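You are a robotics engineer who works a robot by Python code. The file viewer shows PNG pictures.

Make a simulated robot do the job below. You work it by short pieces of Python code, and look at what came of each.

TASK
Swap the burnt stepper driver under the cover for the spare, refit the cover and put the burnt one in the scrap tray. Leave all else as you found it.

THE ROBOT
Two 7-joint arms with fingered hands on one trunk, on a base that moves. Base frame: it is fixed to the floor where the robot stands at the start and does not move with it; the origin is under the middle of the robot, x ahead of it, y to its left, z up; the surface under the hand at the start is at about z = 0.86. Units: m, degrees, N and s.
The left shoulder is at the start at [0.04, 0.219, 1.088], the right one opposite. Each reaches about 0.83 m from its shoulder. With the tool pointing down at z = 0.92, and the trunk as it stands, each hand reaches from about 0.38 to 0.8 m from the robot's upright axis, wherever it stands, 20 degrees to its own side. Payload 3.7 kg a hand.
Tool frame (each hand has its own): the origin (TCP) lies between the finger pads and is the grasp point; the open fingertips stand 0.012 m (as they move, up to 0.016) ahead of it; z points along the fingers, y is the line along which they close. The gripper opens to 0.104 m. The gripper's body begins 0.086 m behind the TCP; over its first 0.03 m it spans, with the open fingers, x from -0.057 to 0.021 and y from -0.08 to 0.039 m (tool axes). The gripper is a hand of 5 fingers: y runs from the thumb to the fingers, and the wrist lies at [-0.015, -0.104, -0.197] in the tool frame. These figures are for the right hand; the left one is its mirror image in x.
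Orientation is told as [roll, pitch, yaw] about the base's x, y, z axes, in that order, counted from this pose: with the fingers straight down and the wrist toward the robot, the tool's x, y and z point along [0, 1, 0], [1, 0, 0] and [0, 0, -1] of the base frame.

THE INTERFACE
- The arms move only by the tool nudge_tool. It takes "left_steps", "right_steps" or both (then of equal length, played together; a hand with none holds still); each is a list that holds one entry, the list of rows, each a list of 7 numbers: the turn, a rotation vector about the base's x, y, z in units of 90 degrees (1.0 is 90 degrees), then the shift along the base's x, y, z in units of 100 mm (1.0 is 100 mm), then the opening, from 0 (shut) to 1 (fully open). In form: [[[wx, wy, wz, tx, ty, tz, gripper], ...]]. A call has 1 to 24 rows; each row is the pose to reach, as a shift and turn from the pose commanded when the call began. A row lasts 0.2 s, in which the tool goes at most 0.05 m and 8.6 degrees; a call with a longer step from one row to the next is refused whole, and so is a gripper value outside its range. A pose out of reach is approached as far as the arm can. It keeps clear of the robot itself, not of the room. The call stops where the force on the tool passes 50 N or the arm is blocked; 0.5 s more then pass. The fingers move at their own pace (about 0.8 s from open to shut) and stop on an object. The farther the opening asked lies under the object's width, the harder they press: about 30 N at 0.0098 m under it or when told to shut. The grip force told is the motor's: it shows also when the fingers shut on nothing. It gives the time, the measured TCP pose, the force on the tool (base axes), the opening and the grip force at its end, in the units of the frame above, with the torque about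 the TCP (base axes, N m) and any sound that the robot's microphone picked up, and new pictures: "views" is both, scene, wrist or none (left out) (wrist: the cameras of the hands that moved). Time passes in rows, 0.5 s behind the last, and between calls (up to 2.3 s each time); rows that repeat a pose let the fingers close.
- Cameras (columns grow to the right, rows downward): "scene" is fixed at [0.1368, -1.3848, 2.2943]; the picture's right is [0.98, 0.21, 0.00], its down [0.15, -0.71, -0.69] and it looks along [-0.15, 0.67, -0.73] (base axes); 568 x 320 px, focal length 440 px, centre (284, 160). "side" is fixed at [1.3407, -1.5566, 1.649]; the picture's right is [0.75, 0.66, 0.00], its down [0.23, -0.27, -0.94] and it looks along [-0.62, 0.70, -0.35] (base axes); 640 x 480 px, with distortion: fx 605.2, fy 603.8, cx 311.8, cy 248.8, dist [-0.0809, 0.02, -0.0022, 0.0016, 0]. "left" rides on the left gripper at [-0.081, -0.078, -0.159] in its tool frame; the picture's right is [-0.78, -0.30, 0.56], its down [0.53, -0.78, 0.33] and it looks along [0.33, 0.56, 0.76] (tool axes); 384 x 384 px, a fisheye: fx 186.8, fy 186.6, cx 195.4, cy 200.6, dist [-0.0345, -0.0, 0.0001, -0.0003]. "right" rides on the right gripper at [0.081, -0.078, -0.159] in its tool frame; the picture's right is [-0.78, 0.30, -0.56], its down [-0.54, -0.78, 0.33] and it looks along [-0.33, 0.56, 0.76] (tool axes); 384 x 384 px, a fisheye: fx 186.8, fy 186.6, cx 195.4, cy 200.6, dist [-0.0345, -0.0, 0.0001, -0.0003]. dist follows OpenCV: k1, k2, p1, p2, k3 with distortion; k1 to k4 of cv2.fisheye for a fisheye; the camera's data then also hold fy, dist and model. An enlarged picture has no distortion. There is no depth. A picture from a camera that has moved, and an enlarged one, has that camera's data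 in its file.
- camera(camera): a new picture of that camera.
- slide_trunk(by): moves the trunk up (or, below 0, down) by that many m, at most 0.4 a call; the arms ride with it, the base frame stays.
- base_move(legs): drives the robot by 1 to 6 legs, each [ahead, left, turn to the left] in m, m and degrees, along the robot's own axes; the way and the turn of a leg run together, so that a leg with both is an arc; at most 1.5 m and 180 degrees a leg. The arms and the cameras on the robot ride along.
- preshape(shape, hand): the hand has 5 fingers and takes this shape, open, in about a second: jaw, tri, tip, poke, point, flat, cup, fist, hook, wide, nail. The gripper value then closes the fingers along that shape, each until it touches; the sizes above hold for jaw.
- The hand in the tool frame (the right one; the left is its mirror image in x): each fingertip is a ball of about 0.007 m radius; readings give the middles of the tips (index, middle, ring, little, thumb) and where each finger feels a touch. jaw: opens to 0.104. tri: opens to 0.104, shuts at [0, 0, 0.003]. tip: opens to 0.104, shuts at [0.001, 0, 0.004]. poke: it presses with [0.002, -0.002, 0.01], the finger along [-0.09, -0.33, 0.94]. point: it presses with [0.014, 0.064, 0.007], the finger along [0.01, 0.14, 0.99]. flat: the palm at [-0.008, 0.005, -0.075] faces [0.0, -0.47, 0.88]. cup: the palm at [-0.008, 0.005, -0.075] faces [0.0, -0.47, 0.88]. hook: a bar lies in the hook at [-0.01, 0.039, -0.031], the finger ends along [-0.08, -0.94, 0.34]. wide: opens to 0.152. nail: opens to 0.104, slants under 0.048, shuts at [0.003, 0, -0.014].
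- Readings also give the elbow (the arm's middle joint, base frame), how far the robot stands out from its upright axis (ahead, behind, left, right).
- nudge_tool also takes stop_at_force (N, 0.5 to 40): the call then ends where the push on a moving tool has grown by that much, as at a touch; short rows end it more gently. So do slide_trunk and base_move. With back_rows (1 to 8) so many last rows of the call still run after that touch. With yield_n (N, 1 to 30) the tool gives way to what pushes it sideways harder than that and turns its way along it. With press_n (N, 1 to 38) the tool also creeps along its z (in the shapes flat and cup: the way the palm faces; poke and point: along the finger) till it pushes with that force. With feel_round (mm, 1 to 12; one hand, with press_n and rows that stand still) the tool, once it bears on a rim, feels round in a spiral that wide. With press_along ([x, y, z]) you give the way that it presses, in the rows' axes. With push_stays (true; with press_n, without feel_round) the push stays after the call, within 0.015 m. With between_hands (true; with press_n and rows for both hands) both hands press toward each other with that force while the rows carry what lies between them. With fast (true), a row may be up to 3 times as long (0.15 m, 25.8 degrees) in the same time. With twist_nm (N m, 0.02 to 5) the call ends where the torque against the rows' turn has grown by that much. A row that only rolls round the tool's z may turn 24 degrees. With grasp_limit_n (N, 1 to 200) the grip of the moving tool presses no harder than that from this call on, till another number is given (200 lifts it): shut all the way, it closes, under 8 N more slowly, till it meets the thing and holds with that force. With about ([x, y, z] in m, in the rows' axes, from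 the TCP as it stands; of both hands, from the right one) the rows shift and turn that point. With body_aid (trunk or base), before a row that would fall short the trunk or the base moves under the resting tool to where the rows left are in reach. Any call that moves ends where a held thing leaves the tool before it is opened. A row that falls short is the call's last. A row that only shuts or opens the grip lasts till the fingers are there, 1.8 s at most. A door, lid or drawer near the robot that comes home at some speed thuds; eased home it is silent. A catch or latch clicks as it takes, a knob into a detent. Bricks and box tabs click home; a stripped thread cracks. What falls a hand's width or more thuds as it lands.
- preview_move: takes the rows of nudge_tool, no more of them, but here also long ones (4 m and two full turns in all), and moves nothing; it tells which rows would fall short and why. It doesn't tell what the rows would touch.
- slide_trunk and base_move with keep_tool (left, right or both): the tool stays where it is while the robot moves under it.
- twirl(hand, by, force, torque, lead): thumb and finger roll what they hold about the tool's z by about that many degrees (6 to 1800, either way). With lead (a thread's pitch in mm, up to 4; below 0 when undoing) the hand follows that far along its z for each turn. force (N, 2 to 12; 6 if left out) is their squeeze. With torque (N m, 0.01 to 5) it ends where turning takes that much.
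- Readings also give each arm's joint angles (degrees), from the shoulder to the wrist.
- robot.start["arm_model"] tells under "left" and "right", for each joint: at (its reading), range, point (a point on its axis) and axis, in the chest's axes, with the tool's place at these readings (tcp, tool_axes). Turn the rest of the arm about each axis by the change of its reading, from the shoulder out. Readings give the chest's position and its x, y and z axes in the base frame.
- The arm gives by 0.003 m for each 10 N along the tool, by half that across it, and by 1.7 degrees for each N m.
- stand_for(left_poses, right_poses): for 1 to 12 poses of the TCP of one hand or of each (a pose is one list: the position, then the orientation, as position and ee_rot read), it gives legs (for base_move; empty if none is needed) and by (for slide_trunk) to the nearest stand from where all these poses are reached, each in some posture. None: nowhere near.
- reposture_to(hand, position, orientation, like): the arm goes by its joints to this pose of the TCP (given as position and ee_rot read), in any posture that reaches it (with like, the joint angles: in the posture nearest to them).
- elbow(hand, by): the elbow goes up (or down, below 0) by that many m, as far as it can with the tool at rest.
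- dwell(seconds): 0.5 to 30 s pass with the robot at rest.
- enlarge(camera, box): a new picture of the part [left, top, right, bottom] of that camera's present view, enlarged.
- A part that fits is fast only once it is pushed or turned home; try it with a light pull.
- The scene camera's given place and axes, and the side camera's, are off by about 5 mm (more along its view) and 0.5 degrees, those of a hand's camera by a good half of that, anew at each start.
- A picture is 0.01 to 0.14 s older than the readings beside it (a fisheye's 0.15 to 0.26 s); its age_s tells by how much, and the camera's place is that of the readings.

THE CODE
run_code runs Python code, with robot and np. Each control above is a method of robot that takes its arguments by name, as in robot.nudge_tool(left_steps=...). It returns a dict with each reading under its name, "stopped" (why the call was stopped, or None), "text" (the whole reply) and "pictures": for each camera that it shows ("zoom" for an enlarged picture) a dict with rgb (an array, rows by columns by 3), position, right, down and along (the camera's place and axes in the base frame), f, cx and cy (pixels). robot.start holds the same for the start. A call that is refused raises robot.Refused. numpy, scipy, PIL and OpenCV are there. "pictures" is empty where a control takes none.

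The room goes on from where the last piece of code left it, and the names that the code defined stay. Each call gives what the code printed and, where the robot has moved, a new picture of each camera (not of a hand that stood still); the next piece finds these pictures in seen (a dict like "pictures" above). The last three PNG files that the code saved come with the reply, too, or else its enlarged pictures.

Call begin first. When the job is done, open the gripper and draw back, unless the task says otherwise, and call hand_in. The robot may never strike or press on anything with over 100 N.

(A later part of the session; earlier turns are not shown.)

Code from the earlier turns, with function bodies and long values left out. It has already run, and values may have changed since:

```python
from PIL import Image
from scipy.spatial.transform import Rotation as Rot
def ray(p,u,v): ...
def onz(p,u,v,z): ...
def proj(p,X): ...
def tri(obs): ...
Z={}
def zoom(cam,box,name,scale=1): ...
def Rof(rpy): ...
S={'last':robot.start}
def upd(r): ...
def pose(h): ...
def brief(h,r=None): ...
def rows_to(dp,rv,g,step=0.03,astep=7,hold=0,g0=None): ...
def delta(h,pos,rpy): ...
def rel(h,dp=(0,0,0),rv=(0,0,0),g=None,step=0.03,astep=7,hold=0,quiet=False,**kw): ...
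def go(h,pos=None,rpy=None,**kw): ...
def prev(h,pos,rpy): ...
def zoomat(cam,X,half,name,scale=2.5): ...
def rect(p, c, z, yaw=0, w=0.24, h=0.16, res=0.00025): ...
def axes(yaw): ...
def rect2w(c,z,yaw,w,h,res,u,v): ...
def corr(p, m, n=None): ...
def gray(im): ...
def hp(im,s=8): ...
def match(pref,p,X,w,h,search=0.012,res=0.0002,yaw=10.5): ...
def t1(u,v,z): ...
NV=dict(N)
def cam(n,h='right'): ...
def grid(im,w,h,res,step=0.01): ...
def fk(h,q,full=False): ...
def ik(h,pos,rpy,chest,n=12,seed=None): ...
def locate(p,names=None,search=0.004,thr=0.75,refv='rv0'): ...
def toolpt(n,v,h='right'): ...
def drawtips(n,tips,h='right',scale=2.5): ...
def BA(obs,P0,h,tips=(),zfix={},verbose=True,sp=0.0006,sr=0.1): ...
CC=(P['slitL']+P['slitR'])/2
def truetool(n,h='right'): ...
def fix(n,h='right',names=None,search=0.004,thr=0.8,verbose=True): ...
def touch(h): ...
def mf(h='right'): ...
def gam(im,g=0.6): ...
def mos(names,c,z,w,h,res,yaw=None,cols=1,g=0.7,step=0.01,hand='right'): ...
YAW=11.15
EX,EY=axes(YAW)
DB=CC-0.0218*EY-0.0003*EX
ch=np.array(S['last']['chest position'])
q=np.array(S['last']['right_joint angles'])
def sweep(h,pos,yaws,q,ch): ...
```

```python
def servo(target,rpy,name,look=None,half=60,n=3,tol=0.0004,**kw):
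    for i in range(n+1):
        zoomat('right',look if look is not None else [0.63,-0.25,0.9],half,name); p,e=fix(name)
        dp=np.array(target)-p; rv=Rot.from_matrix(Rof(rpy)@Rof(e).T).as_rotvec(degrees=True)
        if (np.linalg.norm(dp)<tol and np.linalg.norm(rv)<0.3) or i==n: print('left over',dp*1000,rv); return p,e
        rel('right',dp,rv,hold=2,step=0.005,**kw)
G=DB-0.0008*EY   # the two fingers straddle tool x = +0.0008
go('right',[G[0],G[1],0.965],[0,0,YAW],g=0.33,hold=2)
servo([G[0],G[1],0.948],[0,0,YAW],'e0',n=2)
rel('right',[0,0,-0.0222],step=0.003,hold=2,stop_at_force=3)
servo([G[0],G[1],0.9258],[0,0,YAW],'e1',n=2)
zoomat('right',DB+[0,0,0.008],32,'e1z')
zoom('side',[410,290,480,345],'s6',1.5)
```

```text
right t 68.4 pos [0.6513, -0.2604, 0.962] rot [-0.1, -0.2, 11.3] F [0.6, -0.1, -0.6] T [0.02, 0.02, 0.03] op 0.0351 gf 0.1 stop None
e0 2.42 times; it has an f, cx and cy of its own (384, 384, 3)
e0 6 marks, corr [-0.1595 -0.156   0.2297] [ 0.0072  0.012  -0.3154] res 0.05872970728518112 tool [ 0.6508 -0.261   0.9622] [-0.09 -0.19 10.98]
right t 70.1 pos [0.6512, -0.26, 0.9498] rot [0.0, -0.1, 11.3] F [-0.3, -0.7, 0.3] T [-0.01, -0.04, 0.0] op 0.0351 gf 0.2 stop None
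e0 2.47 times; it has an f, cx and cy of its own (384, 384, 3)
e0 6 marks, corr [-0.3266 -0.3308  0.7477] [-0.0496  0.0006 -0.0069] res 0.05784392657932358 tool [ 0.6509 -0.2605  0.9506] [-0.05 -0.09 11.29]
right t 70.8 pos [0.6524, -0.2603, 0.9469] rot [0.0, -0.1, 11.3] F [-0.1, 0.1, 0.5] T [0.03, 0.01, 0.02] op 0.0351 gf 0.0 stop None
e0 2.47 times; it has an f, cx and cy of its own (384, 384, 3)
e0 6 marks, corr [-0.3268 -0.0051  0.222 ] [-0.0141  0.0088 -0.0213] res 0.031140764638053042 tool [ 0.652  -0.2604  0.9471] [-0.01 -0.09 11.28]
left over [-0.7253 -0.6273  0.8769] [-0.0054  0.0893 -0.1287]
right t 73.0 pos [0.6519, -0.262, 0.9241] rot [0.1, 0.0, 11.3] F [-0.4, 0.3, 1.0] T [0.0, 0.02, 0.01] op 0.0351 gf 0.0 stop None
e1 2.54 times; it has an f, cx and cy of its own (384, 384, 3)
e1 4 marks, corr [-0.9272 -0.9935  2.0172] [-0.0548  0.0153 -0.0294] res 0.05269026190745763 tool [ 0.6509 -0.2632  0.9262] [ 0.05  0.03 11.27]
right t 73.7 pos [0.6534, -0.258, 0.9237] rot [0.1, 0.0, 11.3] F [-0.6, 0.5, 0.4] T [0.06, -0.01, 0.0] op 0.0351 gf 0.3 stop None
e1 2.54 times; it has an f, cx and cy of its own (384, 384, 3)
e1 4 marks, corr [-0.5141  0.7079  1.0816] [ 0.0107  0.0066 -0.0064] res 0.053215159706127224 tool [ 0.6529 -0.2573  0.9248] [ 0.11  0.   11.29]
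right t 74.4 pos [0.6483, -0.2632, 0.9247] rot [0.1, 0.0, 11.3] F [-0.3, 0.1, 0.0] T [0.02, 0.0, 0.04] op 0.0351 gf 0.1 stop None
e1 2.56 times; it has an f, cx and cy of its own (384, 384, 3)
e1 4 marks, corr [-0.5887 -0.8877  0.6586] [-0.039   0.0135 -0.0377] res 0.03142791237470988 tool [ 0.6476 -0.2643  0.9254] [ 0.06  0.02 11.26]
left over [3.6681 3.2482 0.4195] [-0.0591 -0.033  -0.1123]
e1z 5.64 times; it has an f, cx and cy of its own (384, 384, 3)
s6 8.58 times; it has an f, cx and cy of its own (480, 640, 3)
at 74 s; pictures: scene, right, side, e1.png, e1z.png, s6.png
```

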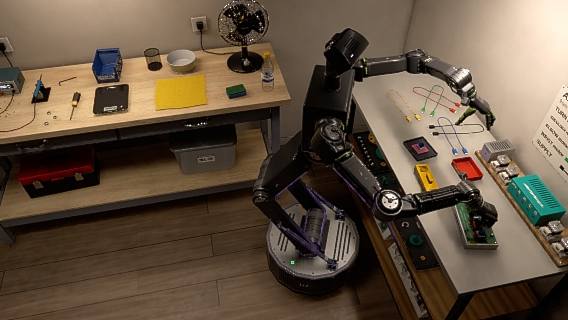

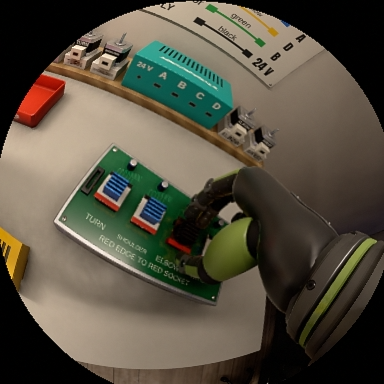

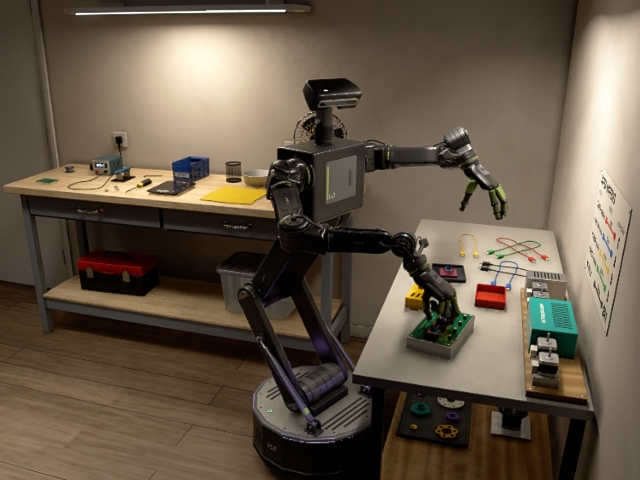

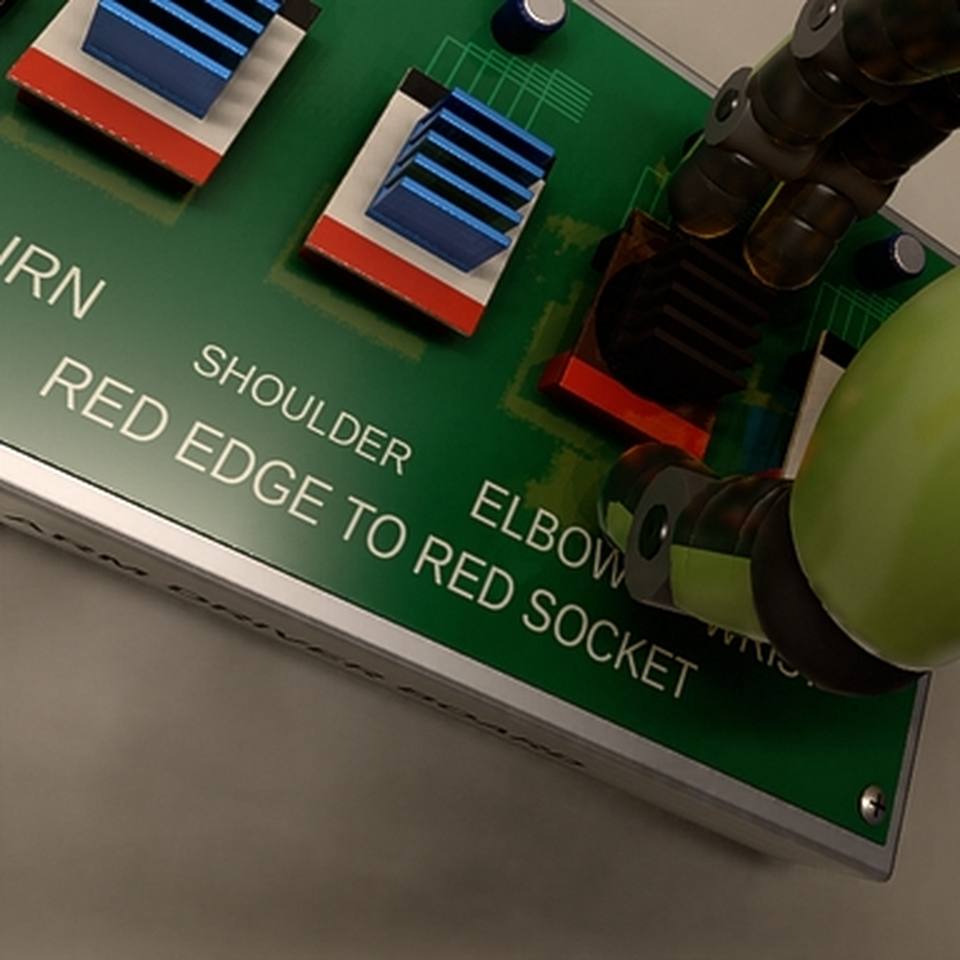

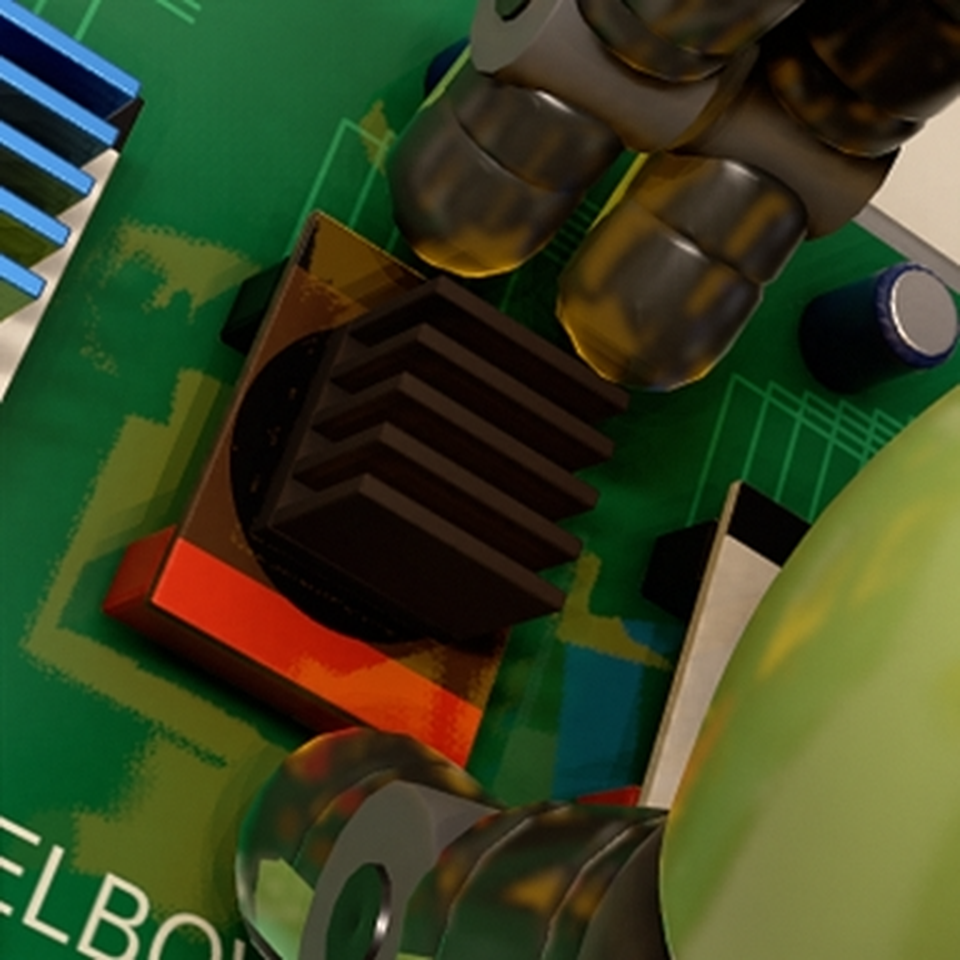

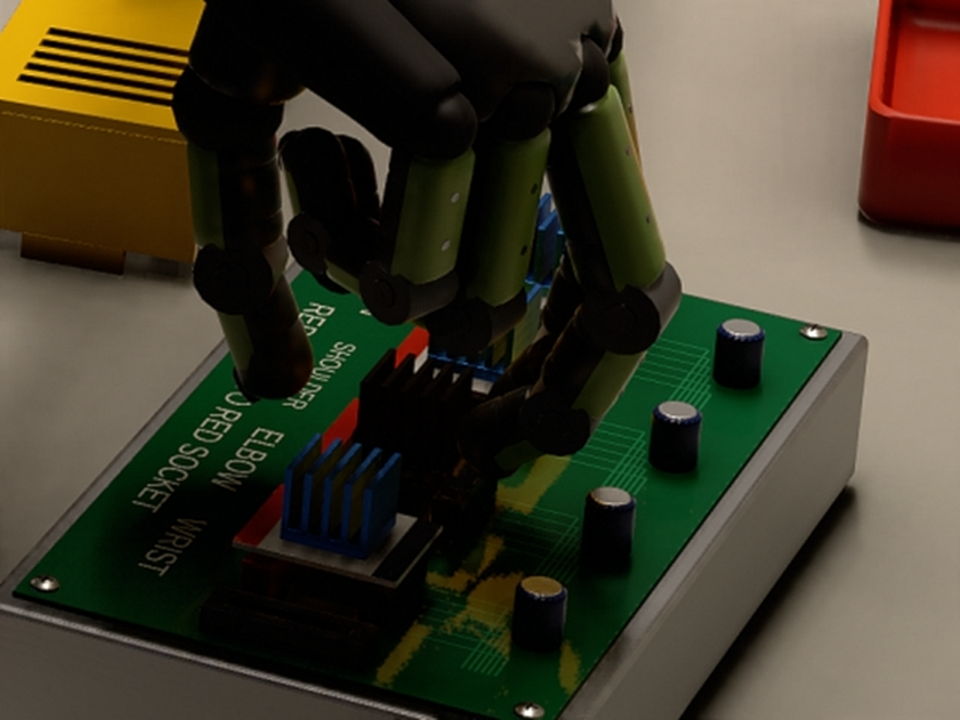

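```python
def look(name='tmp',half=60,at=[0.63,-0.25,0.9],verbose=False):
    p=robot.camera(camera='right')['pictures']['right']; u,v=proj(p,at)
    z=robot.enlarge(camera='right',box=[int(max(0,u-half)),int(max(0,v-half)),int(min(384,u+half)),int(min(384,v+half))])['pictures']['zoom']
    z['tool']={h:pose(h) for h in ('left','right')}; Z[name]=z
    return fix(name,verbose=verbose)
for i in range(3):
    upd(robot.dwell(seconds=1.0)); print('dwell',pose('right')[0],look()[0],S['last']['clock'])
rel('right',[0,0,0.02],step=0.004,quiet=True); print('up',pose('right')[0],look()[0],S['last']['clock'])
for i in range(2):
    upd(robot.dwell(seconds=1.0)); print('dwell',pose('right')[0],look()[0],S['last']['clock'])
for d in ([0.002,0.002,0],[0.001,0.001,0],[-0.001,-0.001,0]):
    rel('right',d,hold=2,quiet=True); print(d,pose('right')[0],look()[0],S['last']['clock'])
    for i in range(2):
        upd(robot.dwell(seconds=1.0)); print('dwell',pose('right')[0],look()[0],S['last']['clock'])
```

```text
dwell [ 0.6484 -0.2629  0.9247] [ 0.6478 -0.2637  0.9253] 75.4
dwell [ 0.6484 -0.2629  0.9247] [ 0.6478 -0.2637  0.9252] 76.4
dwell [ 0.6484 -0.2629  0.9246] [ 0.6478 -0.2637  0.9251] 77.4
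up [ 0.6498 -0.262   0.9452] [ 0.6502 -0.262   0.9456] 78.9
dwell [ 0.6482 -0.2622  0.9437] [ 0.6485 -0.2622  0.9441] 79.9
dwell [ 0.6482 -0.2621  0.9438] [ 0.6485 -0.2621  0.9441] 80.9
[0.002, 0.002, 0] [ 0.6516 -0.2603  0.9459] [ 0.6497 -0.2617  0.947 ] 81.5
dwell [ 0.6515 -0.2603  0.9459] [ 0.6498 -0.2616  0.9471] 82.5
dwell [ 0.6515 -0.2603  0.9459] [ 0.6498 -0.2616  0.9471] 83.5
[0.001, 0.001, 0] [ 0.6531 -0.259   0.946 ] [ 0.6521 -0.2594  0.9461] 84.2
dwell [ 0.653  -0.2593  0.9459] [ 0.652  -0.2598  0.9461] 85.2
dwell [ 0.653  -0.2593  0.9459] [ 0.652  -0.2598  0.9461] 86.2
[-0.001, -0.001, 0] [ 0.6524 -0.262   0.9447] [ 0.6514 -0.2616  0.946 ] 86.9
dwell [ 0.6524 -0.2619  0.9447] [ 0.6512 -0.2615  0.946 ] 87.9
dwell [ 0.6524 -0.2618  0.9447] [ 0.6512 -0.2614  0.946 ] 88.9
at 89 s; pictures: scene, right, side, 170_zoom.png, 173_zoom.png, 176_zoom.png
```

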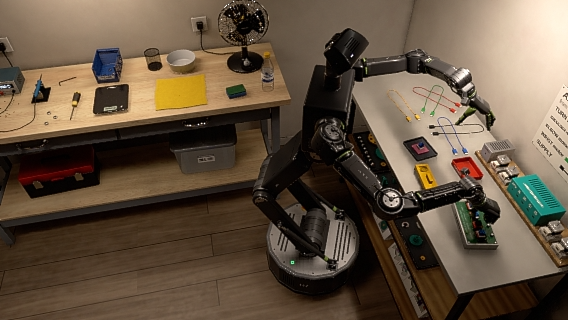

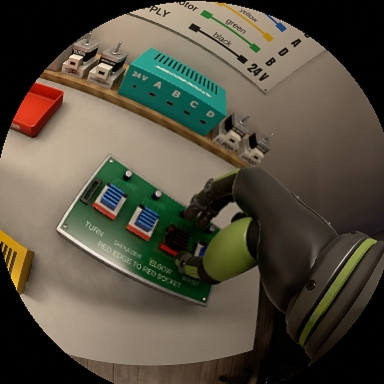

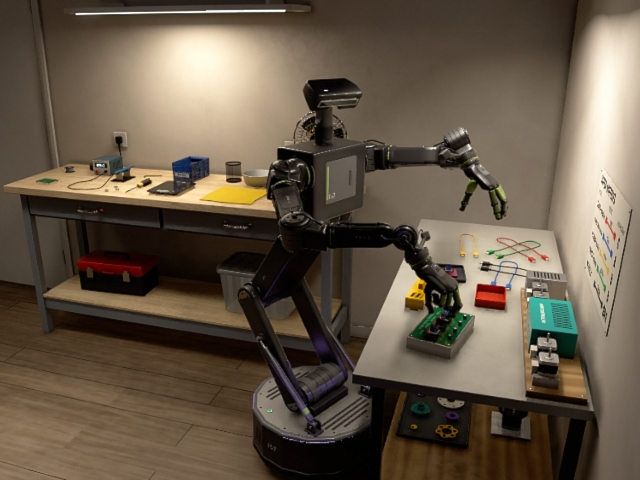

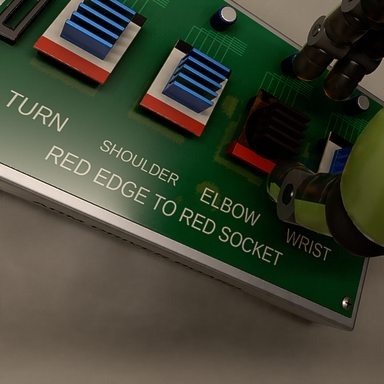

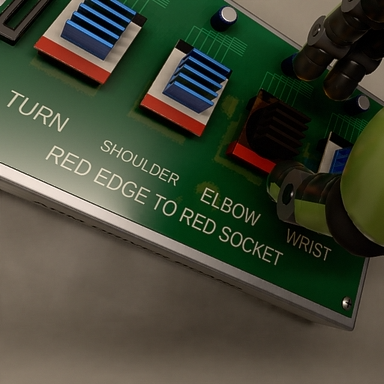

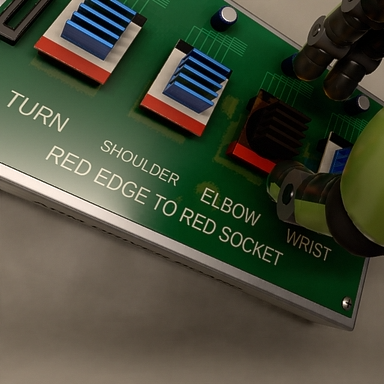

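```python
def trial(ds,**kw):
    p0=look()[0]; E=[]
    for d in ds:
        t0=S['last']['clock']; rel('right',d,quiet=True,**kw); p1=look()[0]; E.append((p1-p0-d)*1000); p0=p1
    E=np.array(E); print(kw,np.abs(ds[0])*1000,'dt',round(S['last']['clock']-t0,2),'rms',np.sqrt((E**2).mean(0))); print(np.round(E.T,1))
trial([np.zeros(3)]*4,hold=1)
trial([np.array([0.0002,0,0])*s for s in (1,1,1,-1,-1,-1)],hold=1)
trial([np.array([0.0006,0,0])*s for s in (1,1,1,-1,-1,-1)],hold=1)
trial([np.array([0,0,0.002])*s for s in (1,1,1,-1,-1,-1)],hold=1)
trial([np.array([0,0,0.002])*s for s in (1,1,1,-1,-1,-1)],hold=1,step=0.00021)
```

```text
{'hold': 1} [0. 0. 0.] dt 0.5 rms [0.0026 0.0775 0.0067]
[[ 0.  -0.   0.  -0. ]
 [-0.  -0.1  0.1  0. ]
 [-0.   0.   0.  -0. ]]
{'hold': 1} [0.2 0.  0. ] dt 0.5 rms [0.3301 0.2062 0.2181]
[[-0.2 -0.7 -0.2  0.3  0.2  0.2]
 [-0.   0.5 -0.1  0.   0.   0. ]
 [ 0.1  0.5  0.  -0.2  0.   0. ]]
{'hold': 1} [0.6 0.  0. ] dt 0.5 rms [0.4622 0.3984 0.391 ]
[[ 0.6 -0.1  0.  -0.7 -0.3  0.6]
 [ 0.5  0.2  0.1  0.6 -0.6  0.2]
 [-0.6  0.4  0.2  0.3 -0.4 -0.1]]
{'hold': 1} [0. 0. 2.] dt 0.5 rms [0.642  1.586  2.4005]
[[ 0.3  0.9 -1.1  0.1  0.2  0.6]
 [ 0.2  0.1 -3.1  1.6 -0.4  1.7]
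 [-2.5  0.8 -0.7  3.5 -2.7  2.8]]
{'hold': 1, 'step': 0.00021} [0. 0. 2.] dt 2.4 rms [1.0199 1.4601 1.511 ]
[[ 1.  -0.8 -1.6  0.9 -1.1  0.1]
 [-1.6 -0.5  2.  -0.6 -0.2  2.4]
 [-2.8  1.2  0.3 -0.4  1.5 -1.4]]
at 115 s; pictures: scene, side, 265_zoom.png, 268_zoom.png, 271_zoom.png
```

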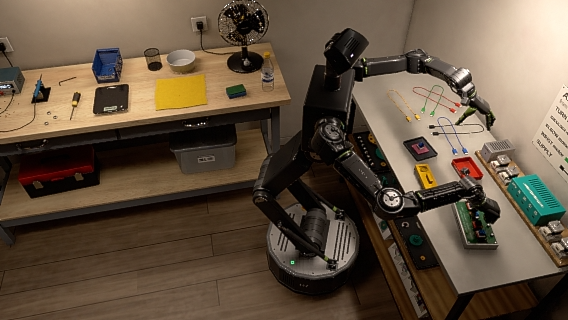

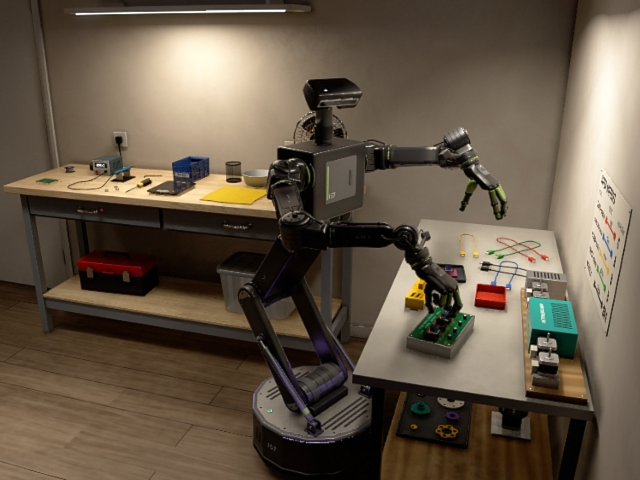

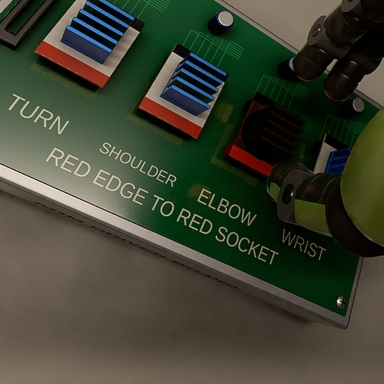

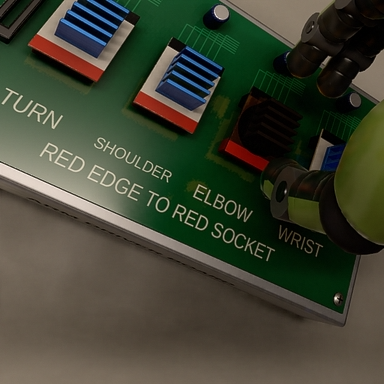

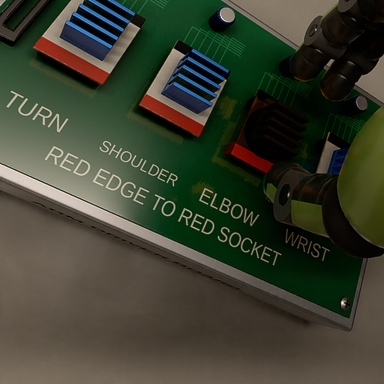

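```python
def creep(errf,tol=(0.0004,0.0004,0.0006),n=25,h='right',rtol=0.35,verbose=True,**kw):
    """errf gives the wanted shift and turn; approach it by small steps"""
    for i in range(n+1):
        dp,rv=errf()
        if (np.all(np.abs(dp)<tol) and np.linalg.norm(rv)<rtol) or i==n: break
        L=np.linalg.norm(dp)
        s=dp*(1-0.001/L) if L>0.003 else dp*min(0.8,0.0006/max(L,1e-9))
        r=rel(h,s,rv if np.linalg.norm(rv)>=rtol else (0,0,0),hold=1,step=0.004,quiet=True,**kw)
        if r['stopped']: print(r['stopped']); dp,rv=errf(); break
    if verbose: print('creep',i,'steps, left',np.round(dp*1000,2),np.round(rv,2),'F',S['last'][h+'_contact_force'])
    return dp,rv
def toolerr(target,rpy,**kw):
    def f():
        p,e=look(**kw); return np.array(target)-p,Rot.from_matrix(Rof(rpy)@Rof(e).T).as_rotvec(degrees=True)
    return f
creep(toolerr([G[0],G[1],0.9440],[0,0,YAW]),tol=(0.001,0.001,0.002))
creep(toolerr([G[0],G[1],0.9262],[0,0,YAW]),tol=(0.0004,0.0004,0.0005))
rel('right',g=0.2,hold=3); print(look())
touch('right')
zoomat('right',DB+[0,0,0.008],32,'e1z')
```

```text
creep 5 steps, left [ 0.44 -0.61 -0.32] [-0.09 -0.01 -0.13] F [-0.3, 0.9, -0.3]
creep 25 steps, left [0.68 1.96 1.34] [-0.12 -0.04 -0.07] F [0.1, -0.1, -0.5]
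right t 133.4 pos [0.654, -0.2628, 0.9264] rot [0.1, -0.1, 11.3] F [1.4, 0.3, 1.5] T [-0.02, -0.01, -0.01] op 0.0197 gf 1.4 stop None
    right_touch [[0.0097, 0.0089, 0.0044], [-0.0075, 0.0084, 0.0035], None, None, None]
(array([ 0.6527, -0.2628,  0.9272]), array([ 0.0938, -0.08  , 11.2186]))
   left_mean force: [0.06, 0.03, 0.08]
   right_mean force: [0.43, -0.3, 0.22]
   right_fingertips: [[0.0088, 0.0148, 0.0037], [-0.0087, 0.0152, 0.0037], [-0.0254, -0.006, -0.0612], [-0.0361, -0.0052, -0.068], [0.0, -0.0156, 0.0025]]
   right_touch: [[0.0097, 0.0089, 0.0044], [-0.0075, 0.0084, 0.0035], -, -, -]
   right joints allow a turn about the tool's z of: [100.0, -50.0]
e1z 5.60 times; it has an f, cx and cy of its own (384, 384, 3)
at 133 s; pictures: scene, right, side, e1z.png
```

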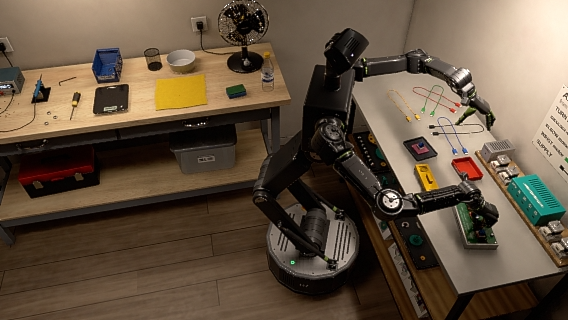

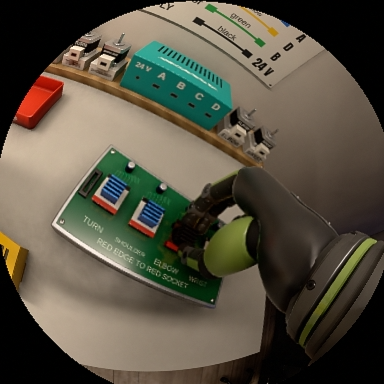

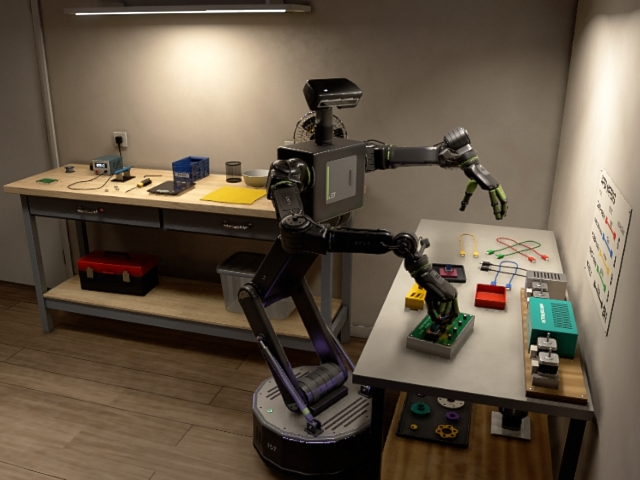

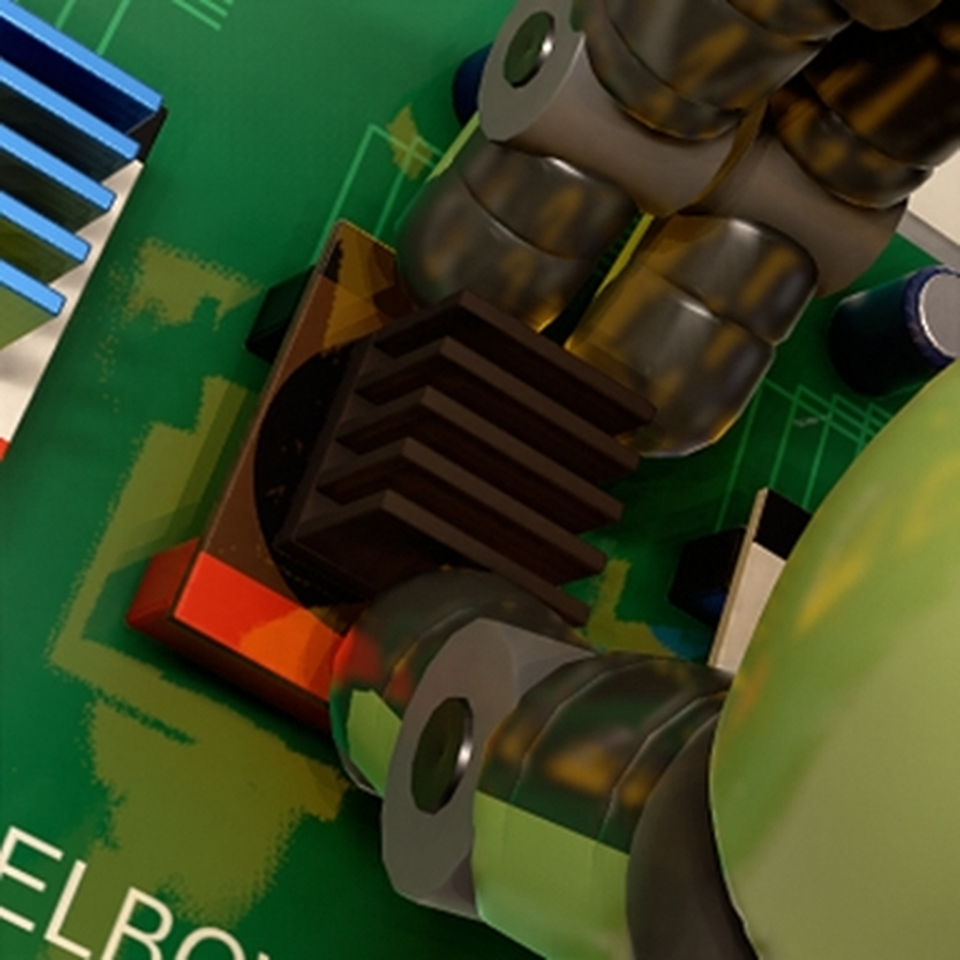

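```python
rel('right',g=0.3,hold=3)
T=np.array([G[0],G[1],0.9262])
p=look()[0]
for i in range(16):
    dp=T-p; L=np.linalg.norm(dp); s=dp*min(0.8,0.0006/L)
    rel('right',s,hold=1,quiet=True); p1=look()[0]
    print(np.round(s*1000,2),'->',np.round((p1-p)*1000,2),'err',np.round((p1-T)*1000,2),'read',np.round((pose('right')[0]-p1)*1000,1),S['last']['chest position'],S['last']['right_joint angles'],S['last']['clock'])
    p=p1
```

```text
right t 135.0 pos [0.6535, -0.2629, 0.926] rot [0.1, 0.0, 11.3] F [0.4, 0.0, -1.2] T [-0.02, 0.0, 0.01] op 0.0311 gf 0.1 stop None
[-0.27  0.52 -0.14] -> [ 0.78 -0.36 -2.42] err [ 1.72 -2.18 -1.92] read [-0.2  1.6 -1.5] [0.0042, -0.0009, 1.1963] [70.4, 40.9, -69.4, 70.9, 62.3, -56.4, 19.2] 135.5
[-0.3   0.39  0.34] -> [-0.09  0.48  1.37] err [ 1.62 -1.7  -0.55] read [ 0.2  0.4 -1. ] [0.0042, -0.0009, 1.1963] [70.4, 41.1, -69.4, 71.2, 62.2, -56.5, 19.3] 136.1
[-0.4   0.42  0.14] -> [-2.73 -1.12 -0.73] err [-1.11 -2.82 -1.27] read [ 1.8  1.5 -1.9] [0.0042, -0.0009, 1.1963] [70.3, 41.0, -69.4, 71.2, 62.2, -56.5, 19.4] 136.6
[0.2  0.51 0.23] -> [ 0.56  0.41 -0.14] err [-0.55 -2.41 -1.41] read [ 0.6  1.3 -0.6] [0.0042, -0.0009, 1.1963] [70.4, 40.9, -69.4, 71.3, 62.1, -56.6, 19.6] 137.1
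[0.12 0.51 0.3 ] -> [-0.1   0.94  0.51] err [-0.64 -1.48 -0.9 ] read [ 0.8  0.5 -0.9] [0.0042, -0.0009, 1.1963] [70.4, 40.9, -69.4, 71.3, 62.1, -56.6, 19.6] 137.6
[0.21 0.48 0.29] -> [1.04 2.03 0.93] err [0.4  0.55 0.02] read [ 0.7  0.8 -0.7] [0.0043, -0.0008, 1.1963] [70.5, 40.7, -69.4, 71.1, 62.1, -56.7, 19.5] 138.1
[-0.32 -0.44 -0.02] -> [ 1.51 -1.19 -1.33] err [ 1.91 -0.65 -1.3 ] read [-0.6  0.9  0.1] [0.0042, -0.0009, 1.1963] [70.5, 40.9, -69.4, 71.5, 62.0, -56.8, 19.7] 138.6
[-0.48  0.16  0.33] -> [-0.75 -0.5   0.47] err [ 1.16 -1.15 -0.83] read [ 0.1  1.4 -0.6] [0.0042, -0.0009, 1.1963] [70.5, 40.9, -69.4, 71.4, 62.0, -56.8, 19.7] 139.1
[-0.38  0.38  0.27] -> [-1.36  0.91  0.48] err [-0.2  -0.24 -0.36] read [ 0.3  1.4 -0.4] [0.0042, -0.0009, 1.1963] [70.5, 40.9, -69.4, 71.5, 62.0, -56.8, 19.8] 139.6
[0.16 0.19 0.29] -> [-0.16  0.9   0.48] err [-0.36  0.66  0.12] read [ 0.5  0.6 -0.7] [0.0042, -0.0009, 1.1963] [70.5, 40.9, -69.4, 71.5, 62.0, -56.9, 19.8] 140.1
[ 0.29 -0.52 -0.1 ] -> [-0.01 -0.12  0.06] err [-0.37  0.54  0.18] read [ 0.5  0.7 -0.8] [0.0042, -0.0009, 1.1963] [70.5, 40.9, -69.4, 71.5, 62.0, -56.9, 19.8] 140.6
[ 0.3  -0.43 -0.14] -> [0.42 1.44 1.2 ] err [0.05 1.97 1.38] read [ 0.8 -1.4 -1.2] [0.0042, -0.0009, 1.1963] [70.4, 40.9, -69.3, 71.3, 62.1, -56.7, 19.5] 141.1
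[-0.01 -0.49 -0.34] -> [ 1.06 -2.61 -0.81] err [ 1.12 -0.64  0.57] read [ 0.7  0.4 -1.3] [0.0042, -0.0009, 1.1963] [70.4, 40.9, -69.3, 71.2, 62.2, -56.6, 19.3] 141.6
[-0.48  0.27 -0.24] -> [-1.63  0.29 -0.12] err [-0.51 -0.35  0.45] read [ 0.2  0.1 -0.4] [0.0042, -0.0009, 1.1963] [70.4, 41.1, -69.3, 71.6, 62.1, -56.7, 19.6] 142.1
[ 0.4   0.27 -0.35] -> [ 0.68 -0.55  0.38] err [ 0.17 -0.9   0.83] read [-0.4  1.6 -2.7] [0.0043, -0.0008, 1.1963] [70.2, 40.9, -69.3, 71.3, 62.0, -56.6, 19.5] 142.7
[-0.08  0.44 -0.4 ] -> [-0.21 -0.14 -0.33] err [-0.04 -1.04  0.5 ] read [-0.5  1.3 -2.3] [0.0042, -0.0009, 1.1963] [70.2, 41.0, -69.3, 71.4, 62.0, -56.6, 19.6] 143.2
at 143 s; pictures: scene, right, side, 417_zoom.png, 420_zoom.png, 423_zoom.png
```

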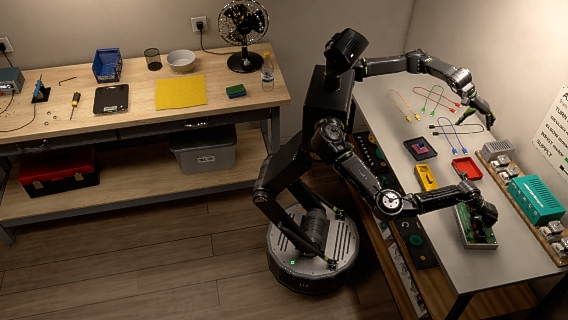

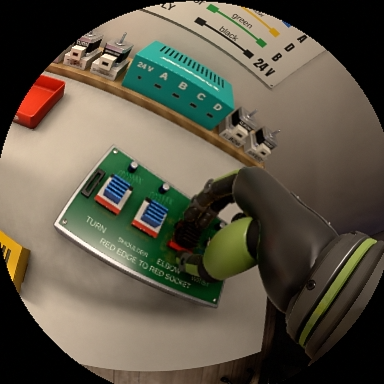

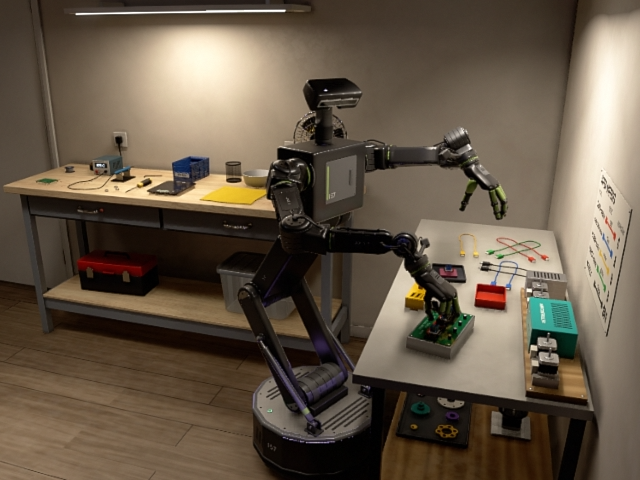

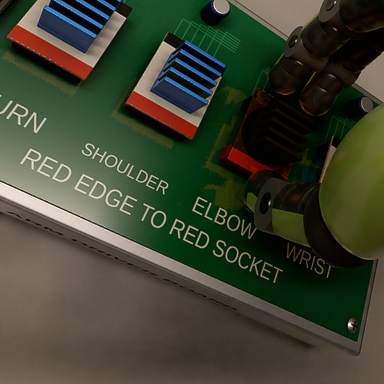

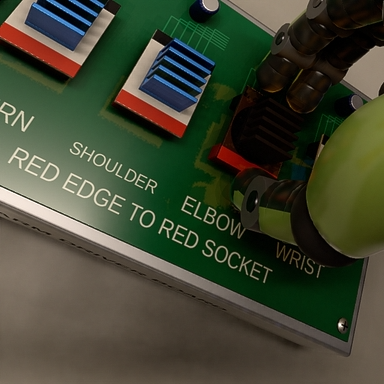

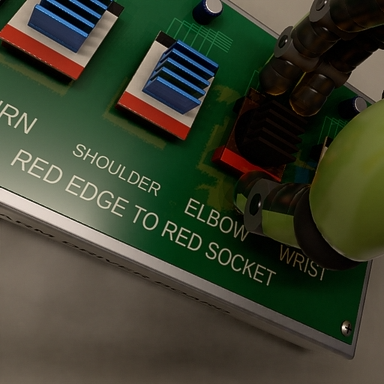

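```python
rs=np.random.RandomState(1)
def stepw(s,rv=(0,0,0),**kw):
    r=rel('right',s,rv,hold=1,quiet=True,step=0.004,**kw); upd(robot.dwell(seconds=0.6)); return r
upd(robot.dwell(seconds=0.6))
p=look()[0]
for size in (0.0001,0.00025,0.0005):
    E=[]
    for i in range(8):
        dp=T-p; s=dp*size/np.linalg.norm(dp)
        rel('right',s,hold=1,quiet=True); pa=look()[0]; upd(robot.dwell(seconds=0.6)); p1=look()[0]
        print(np.round(s*1000,2),'->',np.round((p1-p)*1000,2),'late part',np.round((p1-pa)*1000,2),'err',np.round((p1-T)*1000,2))
        E.append(p1-p-s); p=p1
    print(size,np.sqrt(np.mean(np.square(E),0))*1000)
```

```text
[-0.01  0.09 -0.04] -> [ 0.01  0.05 -0.01] late part [-0.    0.02 -0.04] err [ 0.13 -1.09  0.54]
[-0.01  0.09 -0.04] -> [-0.25  1.04 -2.2 ] late part [ 0.98  0.15 -0.36] err [-0.12 -0.05 -1.66]
[0.01 0.   0.1 ] -> [-0.09 -0.16 -0.14] late part [-0.1  -0.05 -0.  ] err [-0.22 -0.21 -1.8 ]
[0.01 0.01 0.1 ] -> [2.59 1.42 2.48] late part [ 0.03 -0.31  0.54] err [2.38 1.21 0.68]
[-0.09 -0.04 -0.02] -> [-1.92 -1.4  -1.1 ] late part [-0.88 -0.5   0.39] err [ 0.46 -0.19 -0.41]
[-0.07  0.03  0.06] -> [ 0.09  0.14 -0.02] late part [0.   0.04 0.02] err [ 0.54 -0.05 -0.43]
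[-0.08  0.01  0.06] -> [ 0.   -0.07 -0.  ] late part [ 0.01 -0.03 -0.01] err [ 0.55 -0.13 -0.43]
[-0.08  0.02  0.06] -> [-0.01  0.   -0.01] late part [-0.    0.01 -0.01] err [ 0.54 -0.12 -0.44]
0.0001 [1.1247 0.7747 1.2011]
[-0.19  0.04  0.16] -> [ 0.    0.01 -0.01] late part [ 0.   -0.   -0.01] err [ 0.54 -0.12 -0.45]
[-0.19  0.04  0.16] -> [-2.22  0.33  1.68] late part [-0.45 -0.22 -0.22] err [-1.68  0.21  1.23]
[ 0.2  -0.03 -0.15] -> [0.09 0.26 0.11] late part [-0.01  0.12  0.02] err [-1.59  0.47  1.33]
[ 0.19 -0.06 -0.16] -> [ 0.08 -0.31  0.59] late part [ 0.04 -0.19  0.6 ] err [-1.52  0.17  1.93]
[ 0.15 -0.02 -0.2 ] -> [ 1.34  0.87 -2.03] late part [ 1.06  0.25 -0.28] err [-0.18  1.03 -0.1 ]
[ 0.04 -0.25  0.02] -> [-1.65  1.64 -0.29] late part [-1.6   1.82 -0.23] err [-1.83  2.68 -0.39]
[ 0.14 -0.2   0.03] -> [ 1.33 -2.51  1.91] late part [ 0.2  -1.18  0.39] err [-0.5   0.17  1.53]
[ 0.08 -0.03 -0.24] -> [ 0.16 -0.25 -0.59] late part [ 0.06 -0.24 -0.55] err [-0.34 -0.08  0.93]
0.00025 [1.1124 1.1146 1.1236]
[ 0.17  0.04 -0.47] -> [0.01 0.01 0.15] late part [ 0.   -0.02  0.01] err [-0.34 -0.07  1.09]
[ 0.15  0.03 -0.48] -> [ 1.31  0.65 -2.28] late part [0.23 0.33 0.1 ] err [ 0.97  0.58 -1.19]
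[-0.3  -0.18  0.36] -> [-0.09 -0.28  0.02] late part [-0.01 -0.13 -0.01] err [ 0.89  0.3  -1.17]
[-0.3  -0.1   0.39] -> [-0.    0.16  0.01] late part [-0.    0.02  0.01] err [ 0.88  0.47 -1.16]
[-0.29 -0.15  0.38] -> [-1.67 -0.06  0.81] late part [-0.36 -0.38 -0.06] err [-0.79  0.4  -0.35]
[ 0.41 -0.21  0.18] -> [-0.03 -0.18  0.4 ] late part [-0.11 -0.01 -0.16] err [-0.82  0.22  0.05]
[ 0.48 -0.13 -0.03] -> [ 2.24 -0.43  0.25] late part [1.   0.12 0.61] err [ 1.43 -0.21  0.3 ]
[-0.48  0.07 -0.1 ] -> [-1.55  0.1  -0.02] late part [ 0.03 -0.26  0.48] err [-0.12 -0.11  0.28]
0.0005 [0.9902 0.2664 0.726 ]
at 171 s; pictures: scene, side, 565_zoom.png, 568_zoom.png, 571_zoom.png
```

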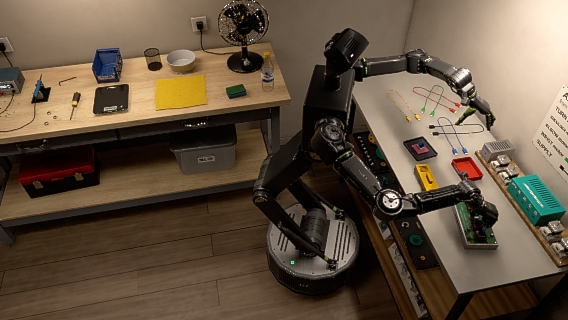

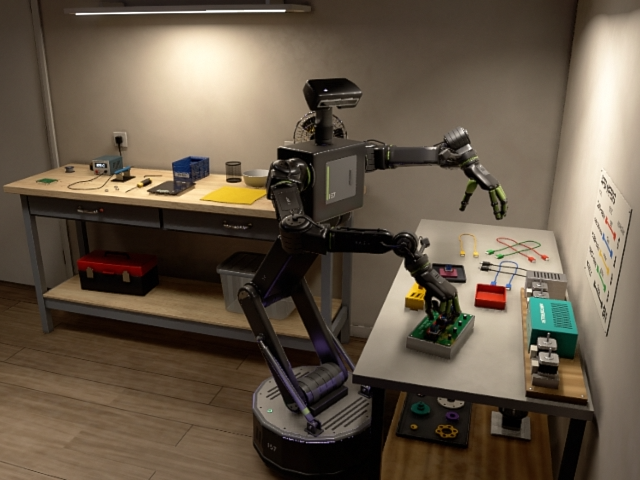

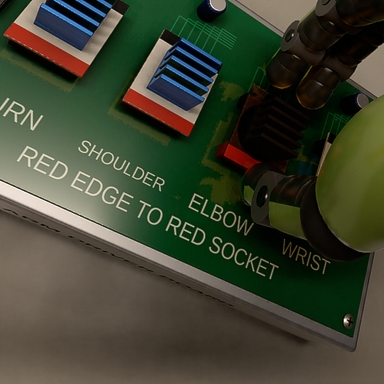

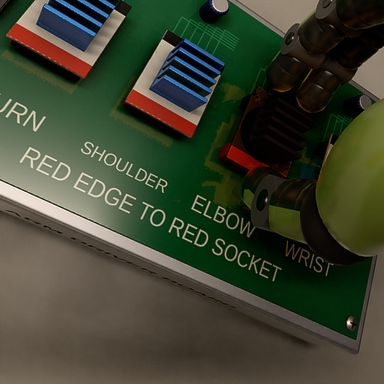

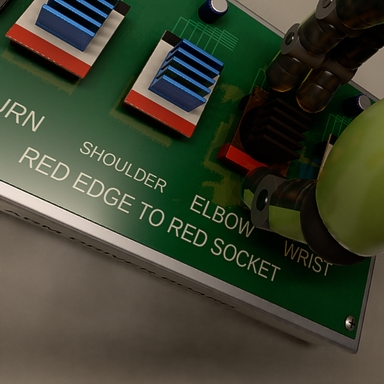

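```python
rel('right',g=0.0,hold=7,grasp_limit_n=20); touch('right'); print(look('g0'))
zoomat('right',DB+[0,0,0.008],32,'g0z')
zoom('side',[410,290,480,345],'s6',1.5)
```

```text
right t 173.9 pos [0.6528, -0.2604, 0.9251] rot [0.1, -0.1, 11.3] F [1.4, 1.0, 0.6] T [0.03, -0.03, 0.01] op 0.0142 gf 19.9 stop None
    right_touch [[0.0088, 0.0103, 0.0036], [-0.0084, 0.0105, 0.004], None, None, [0.0003, -0.008, 0.0021]]
   left_mean force: [-0.11, 0.07, 0.06]
   right_mean force: [1.05, 0.29, 0.04]
   right_fingertips: [[0.0094, 0.0139, 0.0038], [-0.0094, 0.0144, 0.0041], [-0.025, -0.0063, -0.0654], [-0.0367, -0.0049, -0.0708], [-0.0003, -0.013, 0.002]]
   right_touch: [[0.0088, 0.0103, 0.0036], [-0.0084, 0.0105, 0.004], -, -, [0.0003, -0.008, 0.0021]]
   right joints allow a turn about the tool's z of: [100.0, -50.0]
(array([ 0.6518, -0.2607,  0.9265]), array([ 0.0615, -0.0829, 11.2602]))
g0z 5.60 times; it has an f, cx and cy of its own (384, 384, 3)
s6 8.58 times; it has an f, cx and cy of its own (480, 640, 3)
at 174 s; pictures: scene, right, side, g0z.png, s6.png
```

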